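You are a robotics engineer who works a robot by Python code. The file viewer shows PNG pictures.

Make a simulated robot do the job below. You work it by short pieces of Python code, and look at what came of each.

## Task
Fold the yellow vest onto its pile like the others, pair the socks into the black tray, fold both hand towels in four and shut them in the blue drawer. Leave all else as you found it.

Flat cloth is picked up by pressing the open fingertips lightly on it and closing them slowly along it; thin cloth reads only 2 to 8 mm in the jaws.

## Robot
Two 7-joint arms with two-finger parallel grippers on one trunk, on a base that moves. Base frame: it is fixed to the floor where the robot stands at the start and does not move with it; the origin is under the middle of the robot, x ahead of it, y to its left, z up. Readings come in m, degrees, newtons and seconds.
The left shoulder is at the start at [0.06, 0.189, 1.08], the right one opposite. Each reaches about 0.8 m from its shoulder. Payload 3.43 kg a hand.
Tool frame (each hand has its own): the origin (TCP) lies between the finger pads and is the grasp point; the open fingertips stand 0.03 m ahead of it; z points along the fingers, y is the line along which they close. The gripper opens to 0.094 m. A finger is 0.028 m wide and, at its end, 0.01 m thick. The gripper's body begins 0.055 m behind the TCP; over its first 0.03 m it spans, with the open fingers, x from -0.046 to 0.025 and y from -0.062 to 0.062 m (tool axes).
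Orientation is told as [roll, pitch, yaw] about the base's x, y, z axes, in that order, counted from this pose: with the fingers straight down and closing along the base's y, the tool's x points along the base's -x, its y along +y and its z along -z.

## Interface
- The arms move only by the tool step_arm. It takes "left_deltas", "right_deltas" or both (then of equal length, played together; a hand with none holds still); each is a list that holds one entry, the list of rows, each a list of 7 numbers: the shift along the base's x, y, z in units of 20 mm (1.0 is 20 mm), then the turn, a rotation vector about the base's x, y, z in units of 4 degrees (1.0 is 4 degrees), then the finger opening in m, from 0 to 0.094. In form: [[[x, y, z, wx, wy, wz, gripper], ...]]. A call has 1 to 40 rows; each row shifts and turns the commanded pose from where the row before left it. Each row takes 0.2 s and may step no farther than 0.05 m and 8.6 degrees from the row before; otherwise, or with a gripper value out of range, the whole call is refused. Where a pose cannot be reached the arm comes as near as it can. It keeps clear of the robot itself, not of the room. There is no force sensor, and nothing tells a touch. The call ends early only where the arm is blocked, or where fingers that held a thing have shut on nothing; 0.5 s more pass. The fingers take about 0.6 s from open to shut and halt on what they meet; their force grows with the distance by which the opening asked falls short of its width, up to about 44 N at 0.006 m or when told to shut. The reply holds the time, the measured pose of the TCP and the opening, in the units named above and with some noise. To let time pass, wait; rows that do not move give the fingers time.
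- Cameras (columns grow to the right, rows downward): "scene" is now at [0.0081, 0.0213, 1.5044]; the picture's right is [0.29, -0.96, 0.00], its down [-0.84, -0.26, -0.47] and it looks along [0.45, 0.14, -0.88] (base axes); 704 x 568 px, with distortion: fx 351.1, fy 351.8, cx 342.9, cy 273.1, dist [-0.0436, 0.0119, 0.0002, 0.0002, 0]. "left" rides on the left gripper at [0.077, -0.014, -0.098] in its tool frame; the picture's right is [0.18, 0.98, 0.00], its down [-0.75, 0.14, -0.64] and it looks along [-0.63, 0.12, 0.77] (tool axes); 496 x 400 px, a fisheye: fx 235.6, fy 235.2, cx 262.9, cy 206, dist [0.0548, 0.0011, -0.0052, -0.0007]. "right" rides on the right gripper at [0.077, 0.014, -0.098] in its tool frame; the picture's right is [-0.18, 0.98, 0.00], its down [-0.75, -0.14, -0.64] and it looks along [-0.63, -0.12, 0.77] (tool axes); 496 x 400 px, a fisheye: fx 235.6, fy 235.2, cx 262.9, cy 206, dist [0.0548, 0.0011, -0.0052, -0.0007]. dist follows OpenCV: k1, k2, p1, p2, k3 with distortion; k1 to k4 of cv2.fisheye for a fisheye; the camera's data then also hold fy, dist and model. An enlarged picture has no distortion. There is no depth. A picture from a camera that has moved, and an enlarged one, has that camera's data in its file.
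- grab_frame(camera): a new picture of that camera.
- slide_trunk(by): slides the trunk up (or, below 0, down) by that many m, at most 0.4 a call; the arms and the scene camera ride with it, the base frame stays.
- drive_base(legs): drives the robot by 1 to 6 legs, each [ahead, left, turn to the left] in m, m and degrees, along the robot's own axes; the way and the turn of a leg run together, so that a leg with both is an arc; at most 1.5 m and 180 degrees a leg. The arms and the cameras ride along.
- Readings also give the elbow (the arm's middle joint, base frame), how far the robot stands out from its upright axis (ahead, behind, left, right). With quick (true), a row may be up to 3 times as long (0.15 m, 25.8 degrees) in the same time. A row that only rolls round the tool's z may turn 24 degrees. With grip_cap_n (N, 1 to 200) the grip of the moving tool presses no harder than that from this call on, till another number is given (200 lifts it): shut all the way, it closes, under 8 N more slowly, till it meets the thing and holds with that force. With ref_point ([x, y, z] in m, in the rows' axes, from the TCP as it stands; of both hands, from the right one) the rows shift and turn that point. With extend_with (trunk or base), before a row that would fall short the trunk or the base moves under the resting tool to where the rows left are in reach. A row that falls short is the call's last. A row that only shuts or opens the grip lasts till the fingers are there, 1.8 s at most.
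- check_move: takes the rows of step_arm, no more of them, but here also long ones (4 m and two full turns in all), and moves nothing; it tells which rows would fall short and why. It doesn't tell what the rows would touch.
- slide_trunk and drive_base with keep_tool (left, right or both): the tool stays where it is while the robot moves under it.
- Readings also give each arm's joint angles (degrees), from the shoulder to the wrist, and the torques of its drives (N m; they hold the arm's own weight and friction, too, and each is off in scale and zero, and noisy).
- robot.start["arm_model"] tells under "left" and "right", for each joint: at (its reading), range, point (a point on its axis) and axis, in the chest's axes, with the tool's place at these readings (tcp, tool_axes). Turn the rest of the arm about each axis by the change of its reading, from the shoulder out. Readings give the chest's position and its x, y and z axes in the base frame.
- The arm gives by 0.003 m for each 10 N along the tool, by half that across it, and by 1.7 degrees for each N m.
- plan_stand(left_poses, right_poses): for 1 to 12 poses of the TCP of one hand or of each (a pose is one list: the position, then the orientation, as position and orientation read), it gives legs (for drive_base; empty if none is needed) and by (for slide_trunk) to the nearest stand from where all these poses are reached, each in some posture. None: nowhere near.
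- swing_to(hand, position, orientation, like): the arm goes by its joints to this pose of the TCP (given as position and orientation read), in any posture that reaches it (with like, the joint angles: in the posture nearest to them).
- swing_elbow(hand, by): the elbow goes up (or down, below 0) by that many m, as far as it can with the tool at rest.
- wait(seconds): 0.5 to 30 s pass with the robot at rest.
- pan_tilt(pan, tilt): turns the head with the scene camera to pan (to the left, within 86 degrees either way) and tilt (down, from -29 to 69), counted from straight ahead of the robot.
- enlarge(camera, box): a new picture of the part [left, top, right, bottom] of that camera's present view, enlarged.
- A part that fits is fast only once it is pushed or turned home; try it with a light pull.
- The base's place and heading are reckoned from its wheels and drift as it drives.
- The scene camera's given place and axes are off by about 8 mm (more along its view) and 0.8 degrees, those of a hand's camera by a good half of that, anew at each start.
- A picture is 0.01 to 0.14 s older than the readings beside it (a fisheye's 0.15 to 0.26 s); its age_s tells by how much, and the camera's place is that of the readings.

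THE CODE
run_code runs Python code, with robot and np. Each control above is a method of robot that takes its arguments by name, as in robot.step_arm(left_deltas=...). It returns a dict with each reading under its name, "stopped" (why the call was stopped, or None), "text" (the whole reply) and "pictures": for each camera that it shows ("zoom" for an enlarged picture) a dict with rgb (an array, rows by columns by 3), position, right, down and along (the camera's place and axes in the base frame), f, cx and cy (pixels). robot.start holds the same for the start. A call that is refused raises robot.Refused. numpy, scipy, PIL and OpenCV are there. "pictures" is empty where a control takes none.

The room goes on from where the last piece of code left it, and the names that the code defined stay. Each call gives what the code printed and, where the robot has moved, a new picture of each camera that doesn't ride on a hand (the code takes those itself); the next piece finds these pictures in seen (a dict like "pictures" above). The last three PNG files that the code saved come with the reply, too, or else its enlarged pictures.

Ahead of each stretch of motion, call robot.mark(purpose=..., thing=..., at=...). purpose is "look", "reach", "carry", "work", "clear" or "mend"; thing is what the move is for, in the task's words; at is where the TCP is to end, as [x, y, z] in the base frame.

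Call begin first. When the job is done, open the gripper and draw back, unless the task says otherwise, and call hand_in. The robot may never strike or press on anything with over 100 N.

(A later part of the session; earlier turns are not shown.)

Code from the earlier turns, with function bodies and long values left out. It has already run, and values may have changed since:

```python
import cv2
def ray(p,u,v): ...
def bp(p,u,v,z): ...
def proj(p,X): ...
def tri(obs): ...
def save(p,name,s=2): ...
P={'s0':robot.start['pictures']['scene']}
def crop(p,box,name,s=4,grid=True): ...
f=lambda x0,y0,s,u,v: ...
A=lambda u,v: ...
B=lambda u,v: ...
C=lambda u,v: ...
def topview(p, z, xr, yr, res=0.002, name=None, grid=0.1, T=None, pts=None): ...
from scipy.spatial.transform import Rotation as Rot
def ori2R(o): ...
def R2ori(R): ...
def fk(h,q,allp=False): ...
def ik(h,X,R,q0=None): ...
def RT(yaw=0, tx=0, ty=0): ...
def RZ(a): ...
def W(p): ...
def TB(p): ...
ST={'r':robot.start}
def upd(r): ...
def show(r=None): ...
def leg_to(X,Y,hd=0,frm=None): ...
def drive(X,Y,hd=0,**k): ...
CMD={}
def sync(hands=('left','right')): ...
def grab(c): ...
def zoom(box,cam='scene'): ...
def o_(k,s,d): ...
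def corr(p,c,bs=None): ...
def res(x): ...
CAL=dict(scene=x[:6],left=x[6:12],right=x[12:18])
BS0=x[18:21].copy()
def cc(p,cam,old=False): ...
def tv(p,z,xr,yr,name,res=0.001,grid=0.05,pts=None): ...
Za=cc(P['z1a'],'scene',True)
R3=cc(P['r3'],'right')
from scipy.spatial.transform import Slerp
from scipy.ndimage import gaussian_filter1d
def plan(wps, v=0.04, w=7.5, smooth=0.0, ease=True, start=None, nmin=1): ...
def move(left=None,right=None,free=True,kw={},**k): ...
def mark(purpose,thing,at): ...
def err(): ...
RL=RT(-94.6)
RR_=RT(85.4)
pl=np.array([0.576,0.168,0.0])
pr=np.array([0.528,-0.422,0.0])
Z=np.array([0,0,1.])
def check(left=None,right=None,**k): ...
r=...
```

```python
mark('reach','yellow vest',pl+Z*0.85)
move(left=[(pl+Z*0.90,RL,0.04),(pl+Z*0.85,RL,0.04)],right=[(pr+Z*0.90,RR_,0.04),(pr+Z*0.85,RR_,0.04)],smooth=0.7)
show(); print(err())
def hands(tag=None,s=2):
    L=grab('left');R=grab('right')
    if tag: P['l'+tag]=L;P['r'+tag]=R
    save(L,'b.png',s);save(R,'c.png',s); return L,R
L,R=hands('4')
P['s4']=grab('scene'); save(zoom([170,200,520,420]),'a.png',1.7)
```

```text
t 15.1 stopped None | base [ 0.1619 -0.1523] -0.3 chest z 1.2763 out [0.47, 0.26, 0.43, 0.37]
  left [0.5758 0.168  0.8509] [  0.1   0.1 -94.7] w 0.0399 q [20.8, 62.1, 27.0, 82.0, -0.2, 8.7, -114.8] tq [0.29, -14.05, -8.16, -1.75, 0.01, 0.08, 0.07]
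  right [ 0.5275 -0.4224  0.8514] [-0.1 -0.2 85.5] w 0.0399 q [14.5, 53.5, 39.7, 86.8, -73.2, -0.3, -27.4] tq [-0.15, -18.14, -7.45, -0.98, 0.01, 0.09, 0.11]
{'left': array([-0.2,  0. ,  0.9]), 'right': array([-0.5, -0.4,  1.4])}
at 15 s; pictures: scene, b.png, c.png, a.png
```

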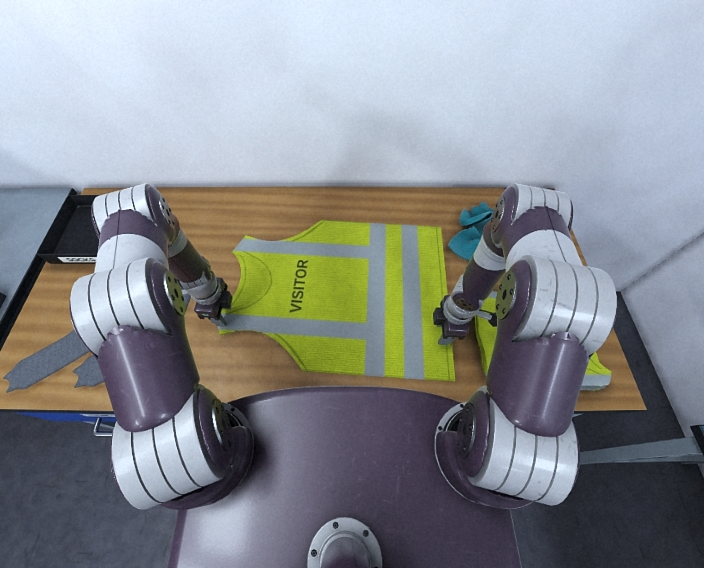

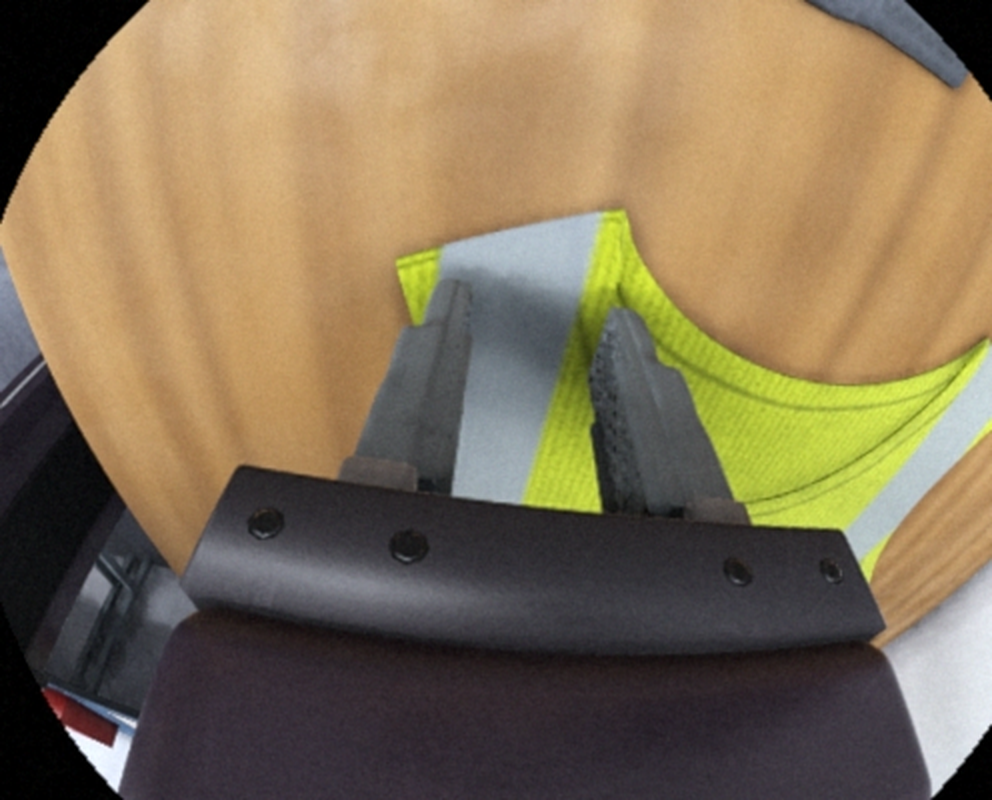

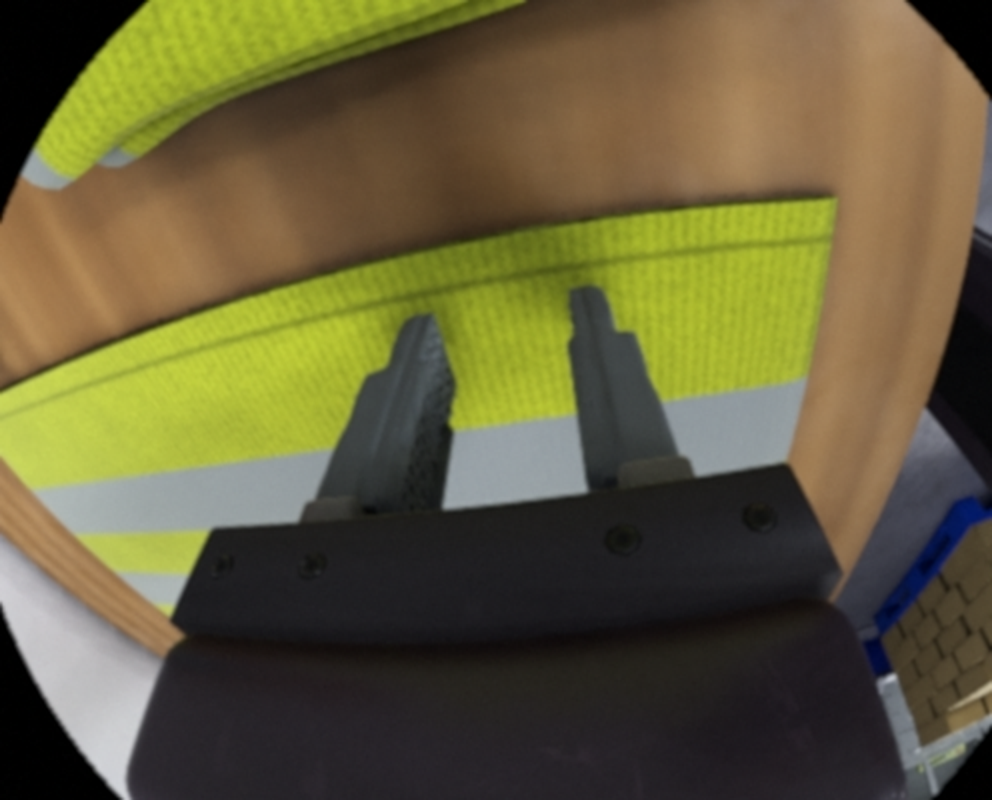

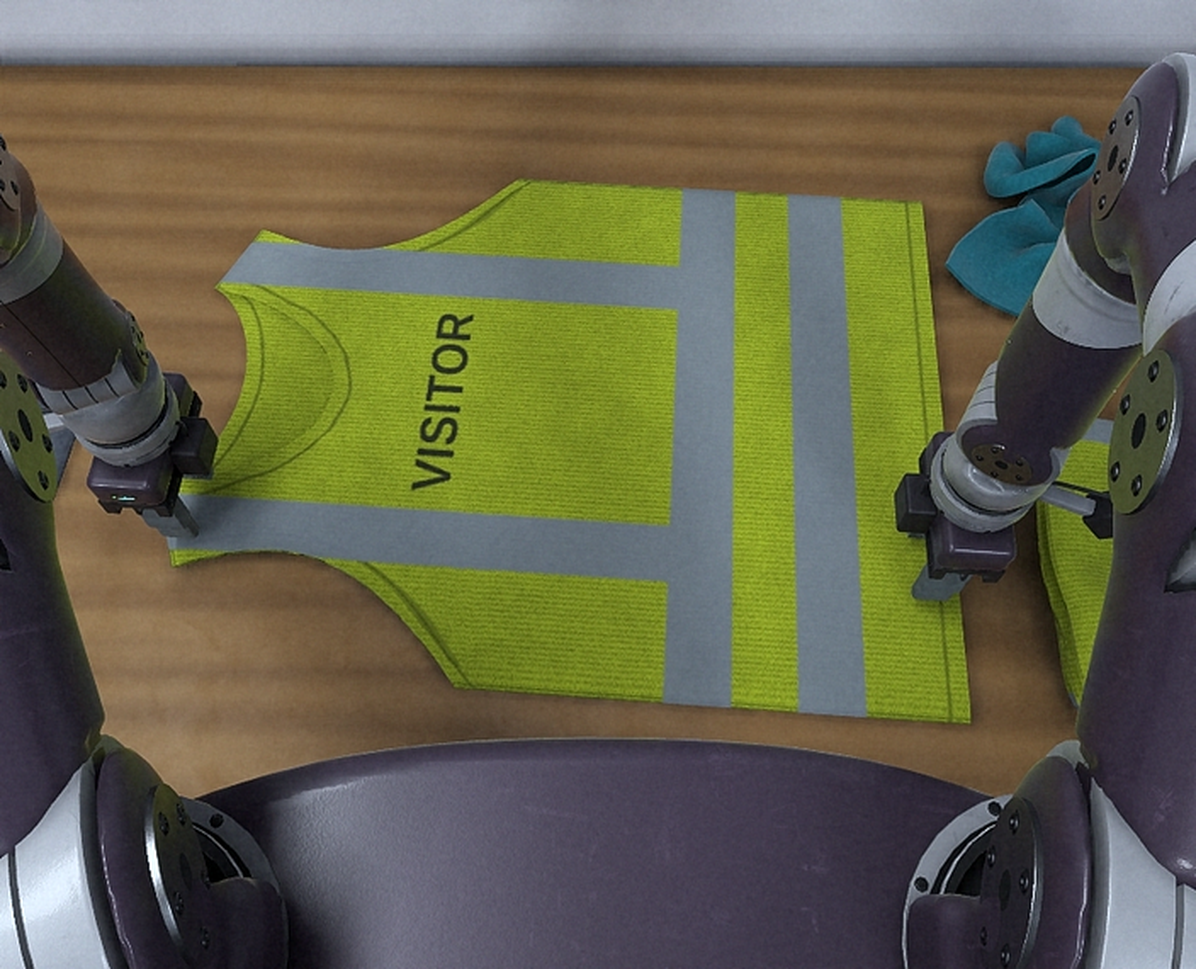

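```python
def loc(p,cam,u,v,z,s=1): return TB(bp(cc(p,cam),(u+0.5)/s-0.5,(v+0.5)/s-0.5,z))
print(loc(L,'left',396,261,0.805,2),loc(L,'left',624,210,0.805,2),loc(R,'right',836,198,0.805,2))
def force(h,r=None):
    r=r or ST['r']; q=r[h+'_joint angles']; X,R_,pts,axs=fk(h,q,True)
    J=np.cross(axs,X-pts); return J[:,2],np.array(r[h+'_joint torques'])
mark('reach','yellow vest',pl+Z*0.831)
log=[]
for z in [0.840,0.836,0.833]:
    move(left=[(pl+Z*z,None,None)],right=[(pr+Z*z,None,None)],free=False)
    print(z,err(),ST['r']['time'],[force(h)[1][1:4] for h in('left','right')])
print(force('left')[0],force('right')[0])
```

```text
[0.5329 0.1723 0.805 ] [0.6048 0.197  0.805 ] [ 0.4103 -0.4414  0.805 ]
0.84 {'left': array([-0.8, -0.9,  0.9]), 'right': array([-0.1, -0.5, -0.3])} 16.2 [array([-14.28,  -7.97,  -1.77]), array([-18.72,  -6.64,  -0.5 ])]
0.836 {'left': array([-1.1, -0.4,  0.8]), 'right': array([-0.6, -0.3,  0.1])} 16.9 [array([-14.7 ,  -7.72,  -1.35]), array([-18.94,  -6.96,  -1.14])]
0.833 {'left': array([-1.4, -0.6,  0.8]), 'right': array([-0.2, -1.2,  1. ])} 17.4 [array([-14.41,  -8.  ,  -1.76]), array([-18.63,  -6.68,  -0.88])]
[ 0.0001 -0.3766 -0.2325 -0.0751 -0.     -0.001   0.    ] [-0.0003 -0.3204 -0.1885 -0.0354  0.     -0.0014 -0.    ]
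at 17 s; pictures: scene
```

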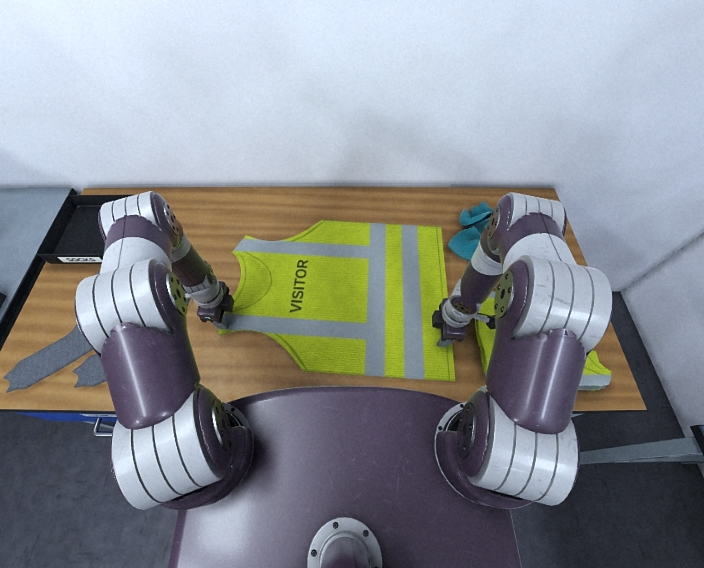

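```python
for z in [0.830,0.827]:
    move(left=[(pl+Z*z,None,None)],right=[(pr+Z*z,None,None)],free=False)
    print(z,err(),ST['r']['time'],[force(h)[1][1:4] for h in('left','right')])
L,R=hands('5')
```

```text
0.83 {'left': array([-0.6,  0.2,  1.3]), 'right': array([-0.3, -1.2,  3.2])} 18.0 [array([-14.5 ,  -7.85,  -1.56]), array([-15.32,  -5.9 ,  -0.98])]
0.827 {'left': array([-1. , -0. ,  3.1]), 'right': array([-0.5, -1.1,  5.9])} 18.5 [array([-12.35,  -7.05,  -1.41]), array([-10.71,  -4.17,  -0.15])]
at 18 s; pictures: scene, b.png, c.png
```

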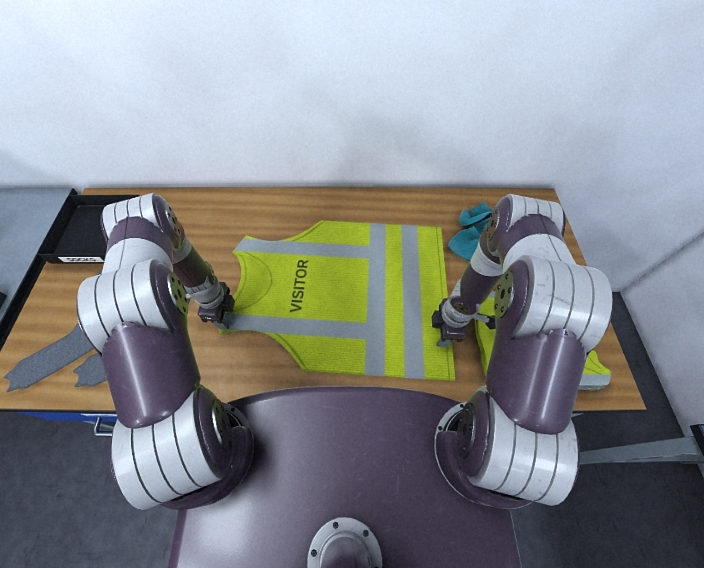

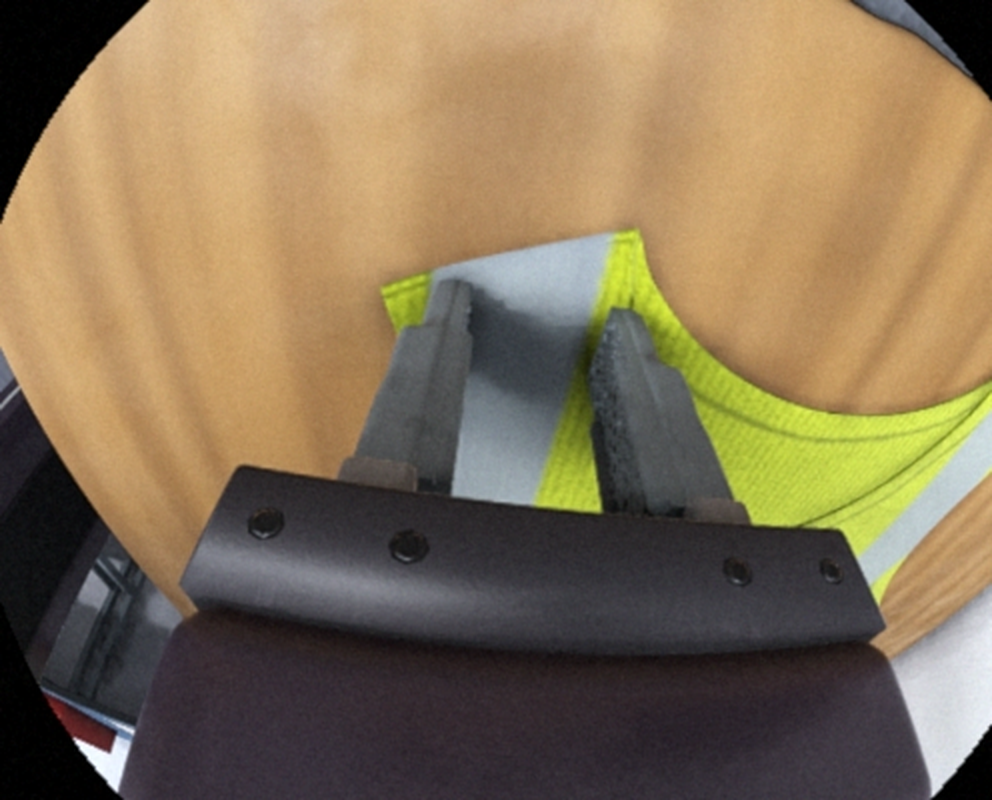

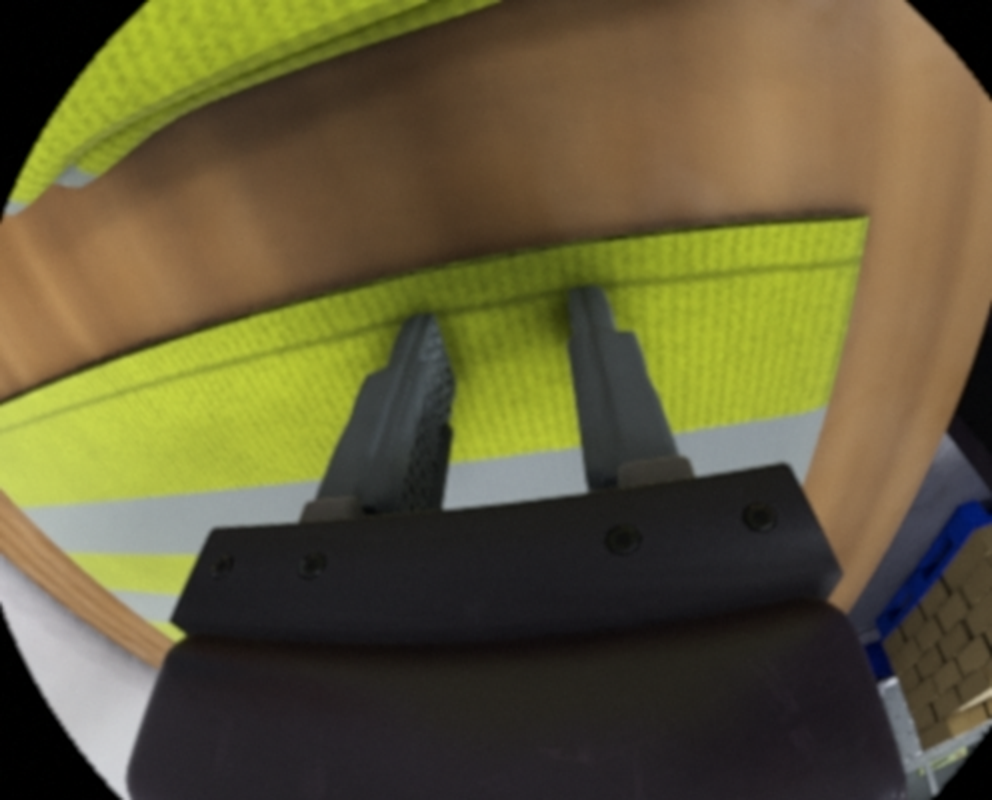

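```python
def close(hs,g0=None,step=0.006,dz={},cap=None):
    g0={h:CMD[h][2] for h in hs}; n=int(np.ceil((max(g0.values())-0.010)/step))
    rows={h:[[0,0,0,0,0,0,float(g)] for g in list(np.linspace(g0[h],0.010,n+1)[1:])+[0.0,0.0]] for h in hs}
    for h in dz: rows[h][0][2]=dz[h]/0.02; CMD[h][0]=CMD[h][0]+Z*dz[h]
    r=upd(robot.step_arm(**{h+'_deltas':[rows[h]] for h in hs},**({'grip_cap_n':cap} if cap else {})))
    for h in hs: CMD[h][2]=0.0
    print('closed',{h:r[h+'_width'] for h in hs},r['stopped'],err()); return r
mark('work','yellow vest',pl+Z*0.83)
close(['left','right'],dz={'right':0.003,'left':-0.0005})
L,R=hands('6'); save(zoom([170,200,520,420]),'a.png',1.7)
```

```text
closed {'left': 0.0036, 'right': 0.0042} None {'left': array([-0. ,  0.2,  3.2]), 'right': array([-0.1, -1.3,  3.2])}
at 22 s; pictures: scene, b.png, c.png, a.png
```

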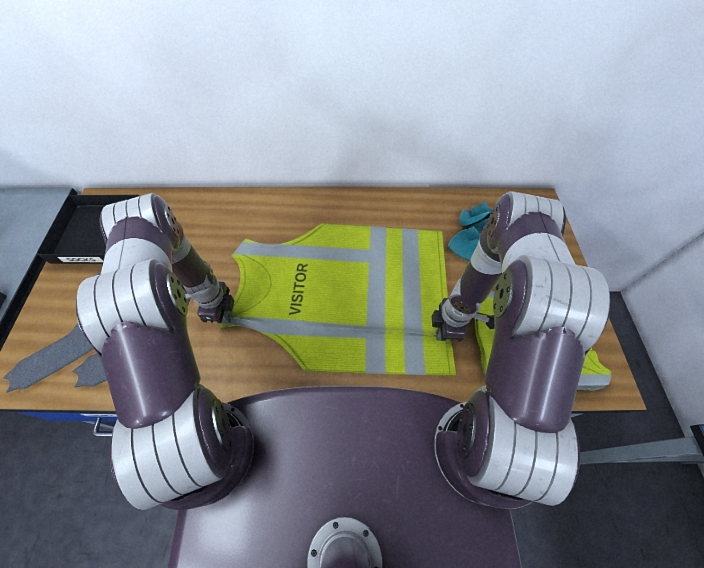

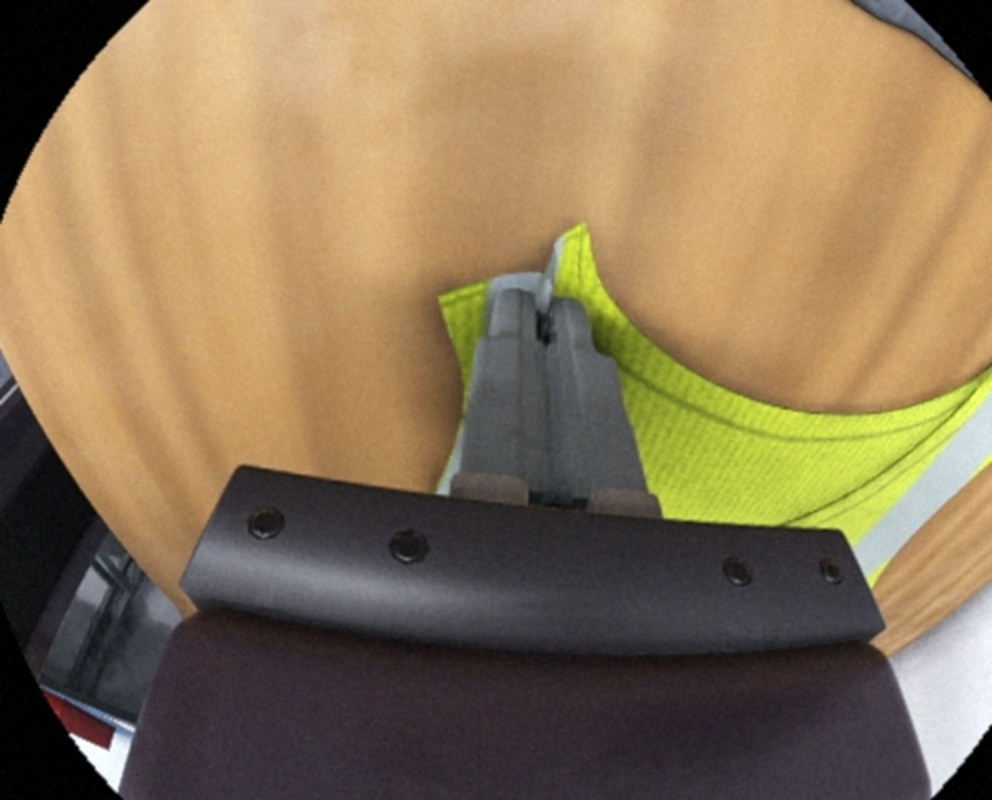

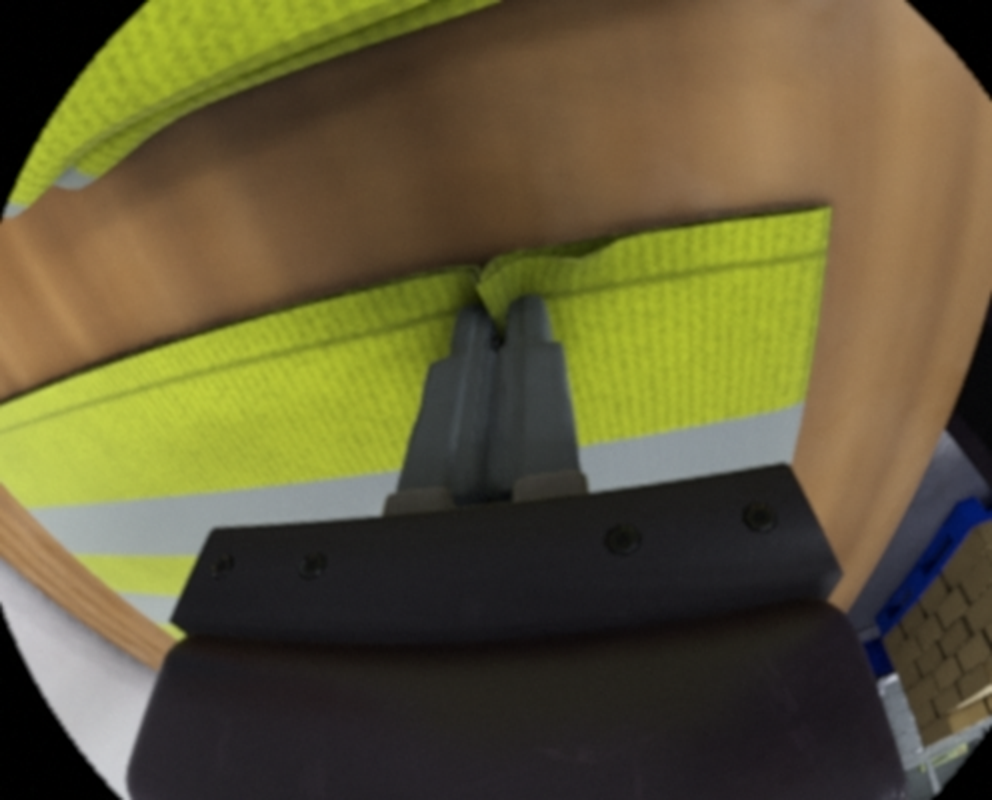

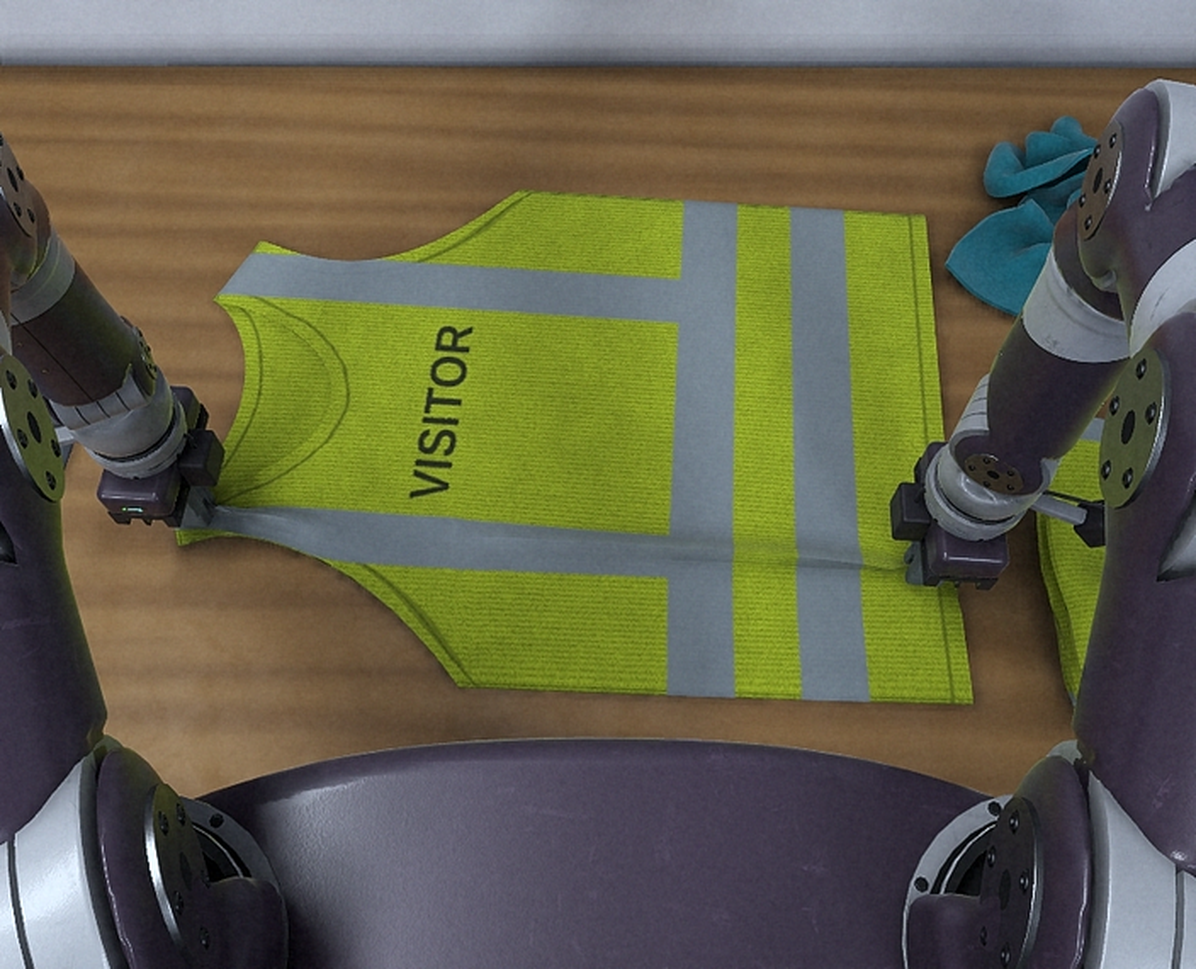

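```python
mark('work','yellow vest',[0.54,0.155,1.0])
move(left=[(pl+Z*0.86,None,None),([0.545,0.165,1.0],RT(-92),None)],right=[(pr+Z*0.862,None,None),([0.525,-0.427,1.002],RT(88),None)],v=0.03,smooth=0.5)
show()
L,R=hands('7'); save(zoom([150,180,540,440]),'a.png',1.7)
```

```text
t 25.5 stopped None | base [ 0.1619 -0.1523] -0.3 chest z 1.2766 out [0.44, 0.26, 0.42, 0.37]
  left [0.5445 0.1646 0.9976] [ -0.2   0.  -92.4] w 0.0036 q [22.1, 33.6, 27.3, 104.2, -0.2, 15.0, -113.7] tq [0.6, -11.9, -8.73, -2.44, -0.02, 0.05, 0.07]
  right [ 0.5235 -0.4267  0.9995] [-0.1  0.2 87.9] w 0.0042 q [15.2, 52.4, -11.6, 133.8, -1.2, 5.2, -102.4] tq [0.47, -18.66, -6.78, -1.65, -0.06, 0.07, 0.16]
at 26 s; pictures: scene, b.png, c.png, a.png
```

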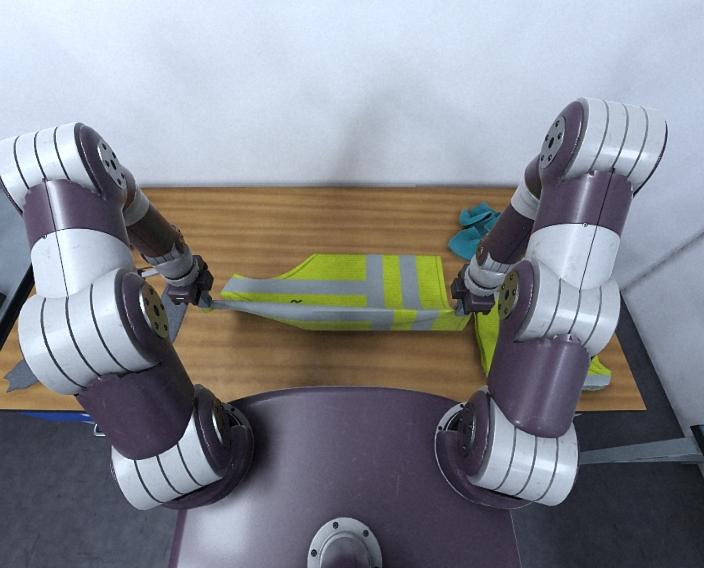

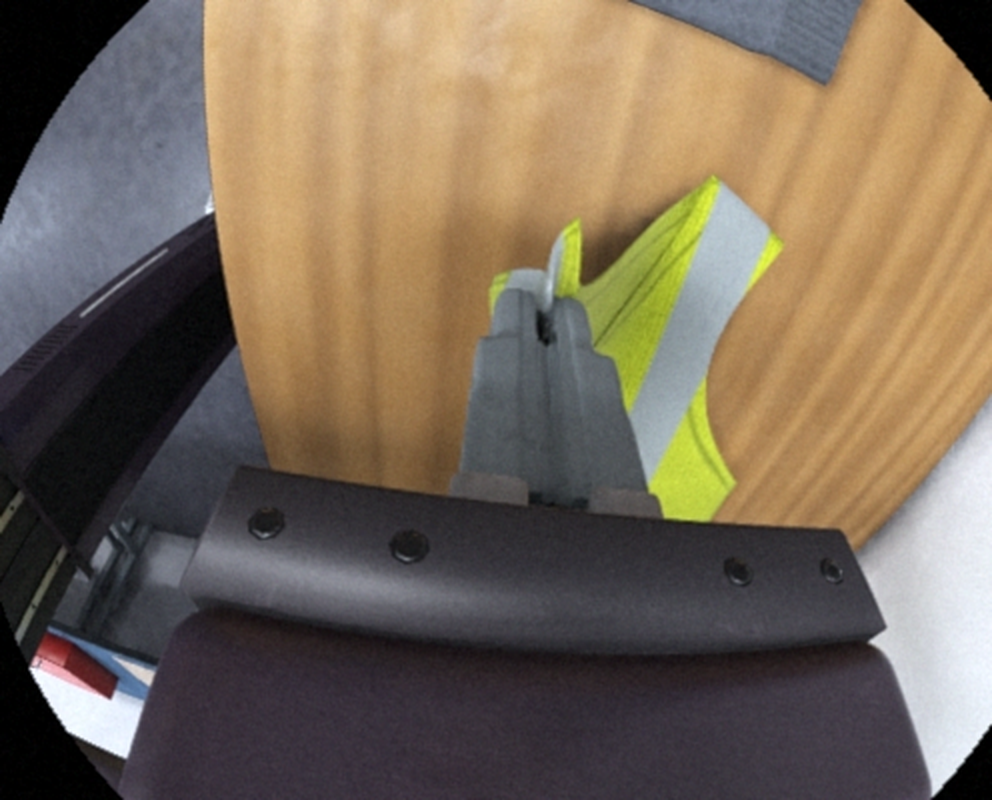

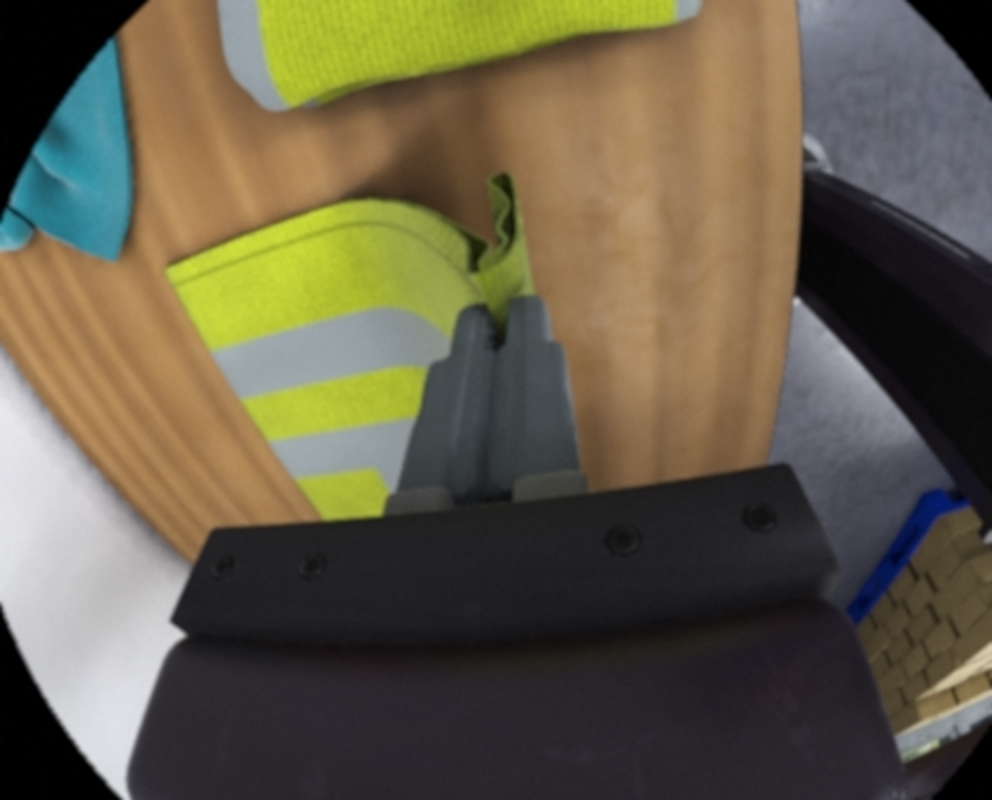

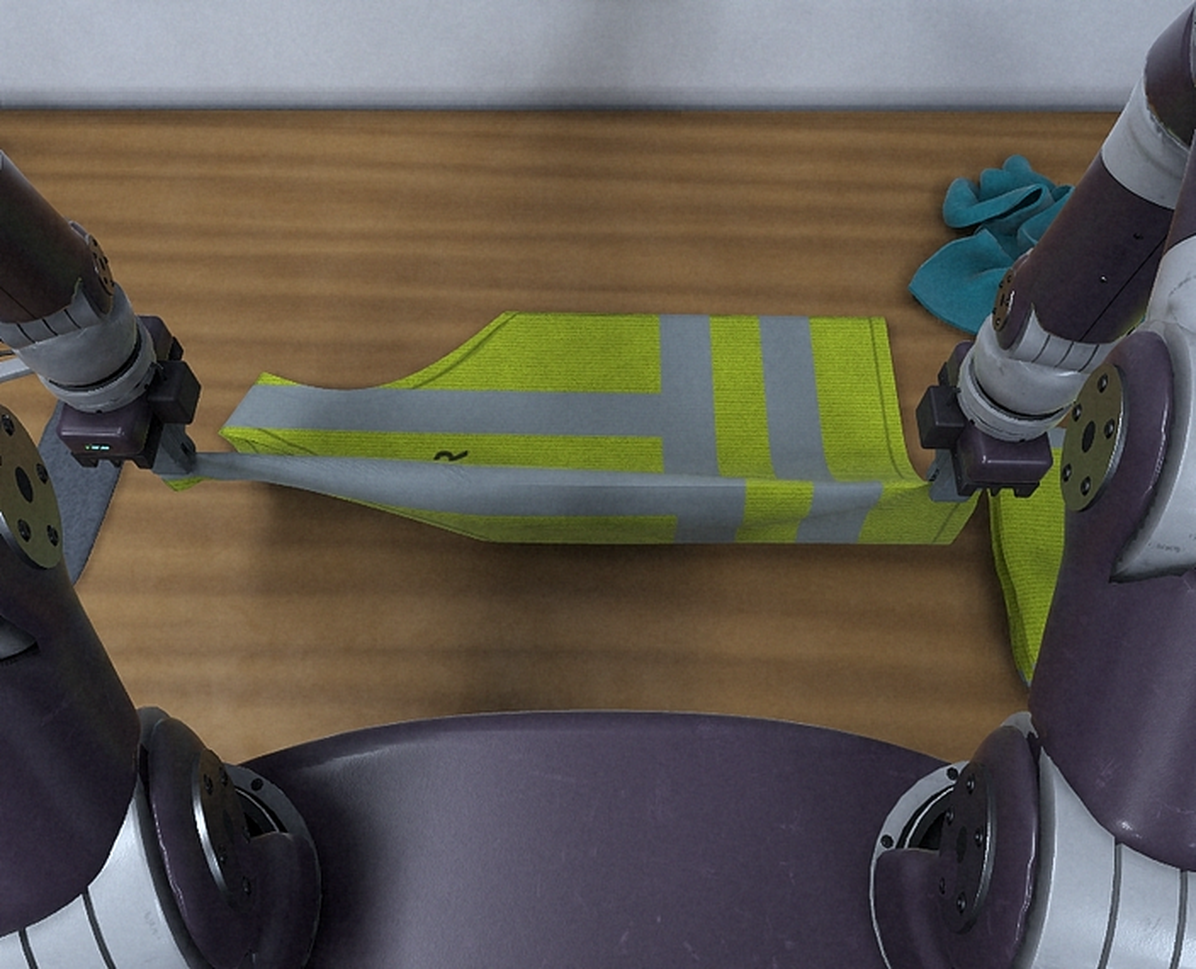

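```python
mark('work','yellow vest',[0.37,0.16,1.22])
move(left=[([0.50,0.160,1.19],RT(-90),None),([0.44,0.160,1.225],None,None),([0.365,0.160,1.222],None,None)],
     right=[([0.50,-0.433,1.192],RT(90),None),([0.44,-0.433,1.227],None,None),([0.365,-0.433,1.224],None,None)],v=0.03,smooth=1.0)
show()
L,R=hands('8'); save(zoom([100,200,600,520]),'a.png',1.7)
```

```text
t 29.9 stopped None | base [ 0.162  -0.1523] -0.3 chest z 1.2766 out [0.26, 0.26, 0.42, 0.38]
  left [0.3638 0.1599 1.2225] [ -0.2   0.2 -90. ] w 0.0036 q [40.8, -18.6, 13.2, 138.9, -0.4, 46.5, -130.0] tq [0.42, -2.62, -5.88, -4.78, -0.12, -0.04, 0.12]
  right [ 0.3653 -0.4326  1.2239] [ 0.   0.2 90.1] w 0.0042 q [31.1, -15.0, 1.8, 147.4, -0.2, 45.7, -121.6] tq [0.73, -3.28, -5.52, -3.81, 0.02, -0.16, 0.04]
at 31 s; pictures: scene, b.png, c.png, a.png
```

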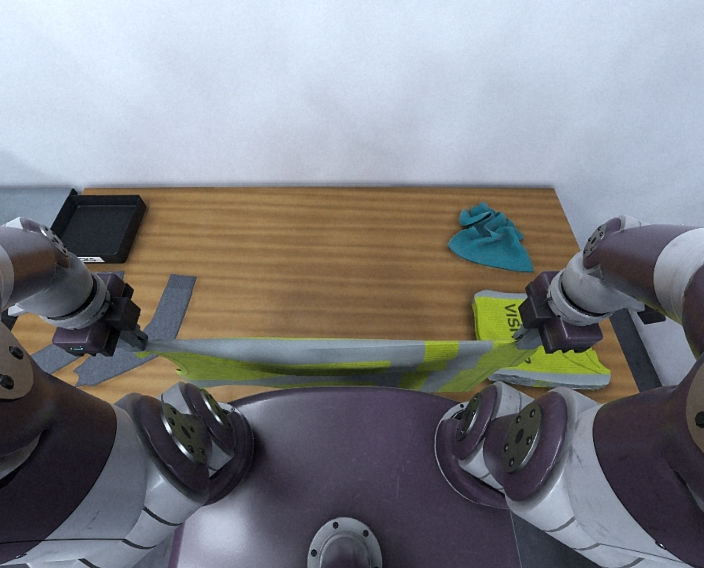

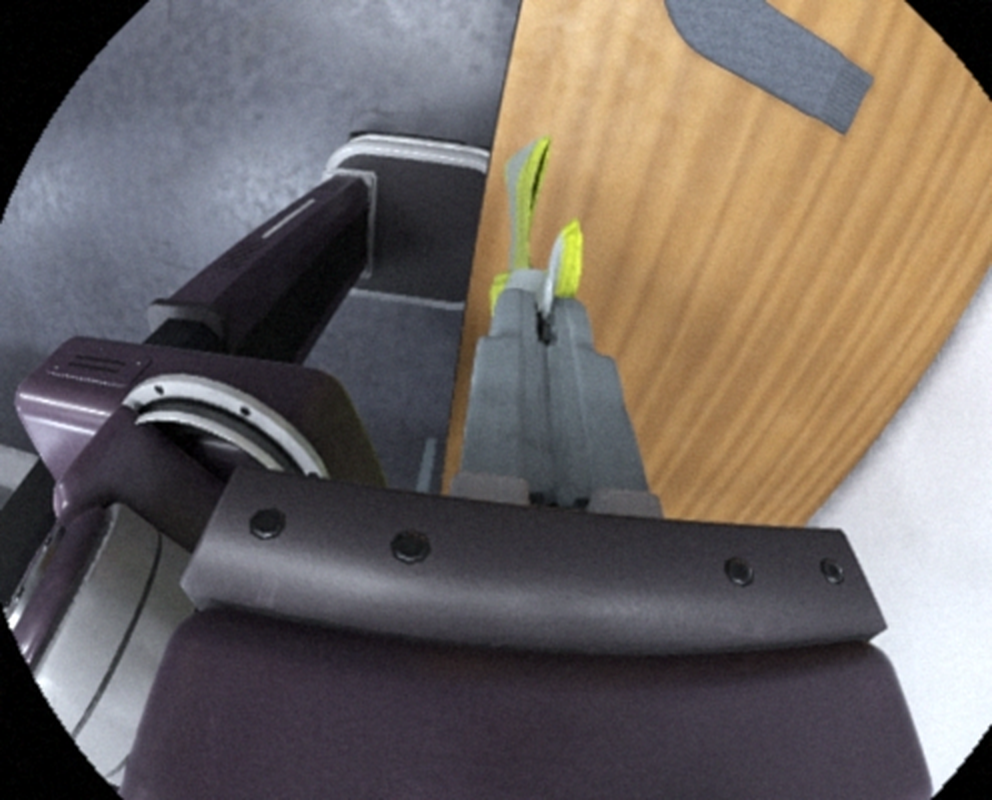

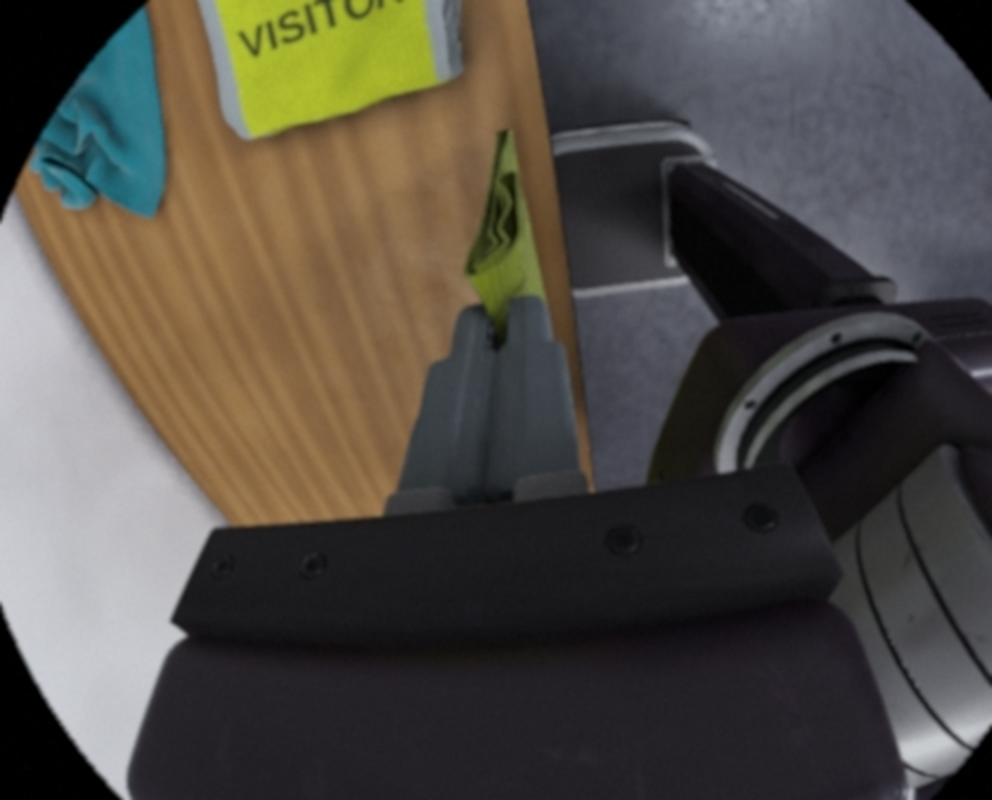

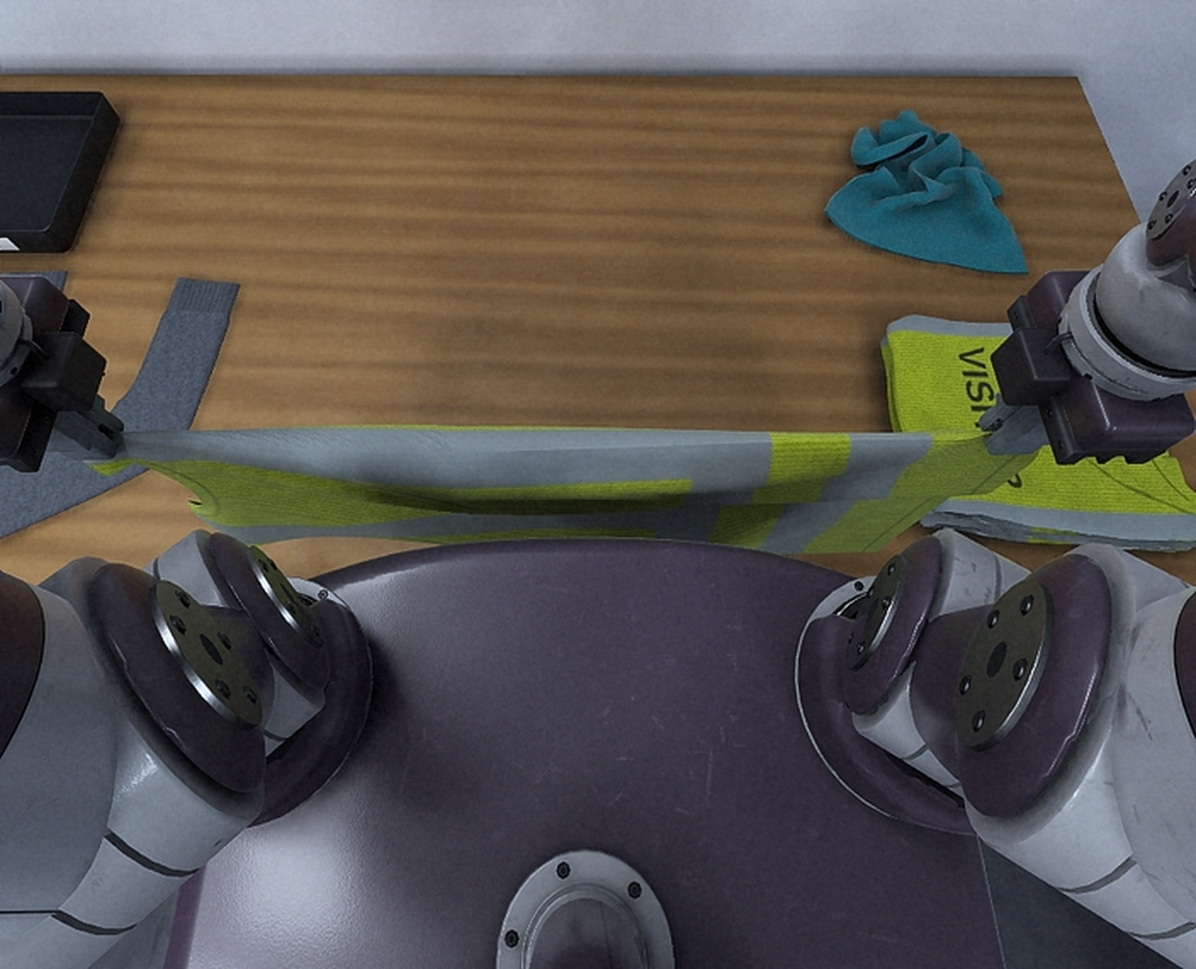

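```python
pts=[(0.375,1.19),(0.47,1.12),(0.62,0.98),(0.725,0.875),(0.746,0.84)]
wl=[([x,0.158,z],None,None) for x,z in pts]; wr=[([x,-0.435,z+0.002],None,None) for x,z in pts]
r=check(left=wl,right=wr,v=0.025,smooth=0.7)
if 'every row' in r['text']:
    mark('work','yellow vest',[0.746,0.158,0.84])
    move(left=wl,right=wr,v=0.025,smooth=0.7); show()
    L,R=hands('9'); save(zoom([170,200,520,420]),'a.png',1.7)
```

```text
24 rows: every row is in reach
t 38.5 stopped None | base [ 0.1619 -0.1523] -0.3 chest z 1.274 out [0.64, 0.26, 0.42, 0.38]
  left [0.7467 0.1582 0.8397] [ -0.1   0.2 -89.7] w 0.0036 q [13.5, 98.4, -1.9, 34.5, -0.3, 48.8, -102.4] tq [0.71, -17.23, -11.11, -4.91, -0.08, 0.1, 0.11]
  right [ 0.7462 -0.4355  0.8414] [-0.1  0.1 90.1] w 0.0042 q [9.7, 97.1, -2.9, 39.0, 0.0, 46.5, -100.3] tq [0.3, -25.15, -10.94, -4.0, -0.02, 0.15, 0.09]
at 39 s; pictures: scene, b.png, c.png, a.png
```

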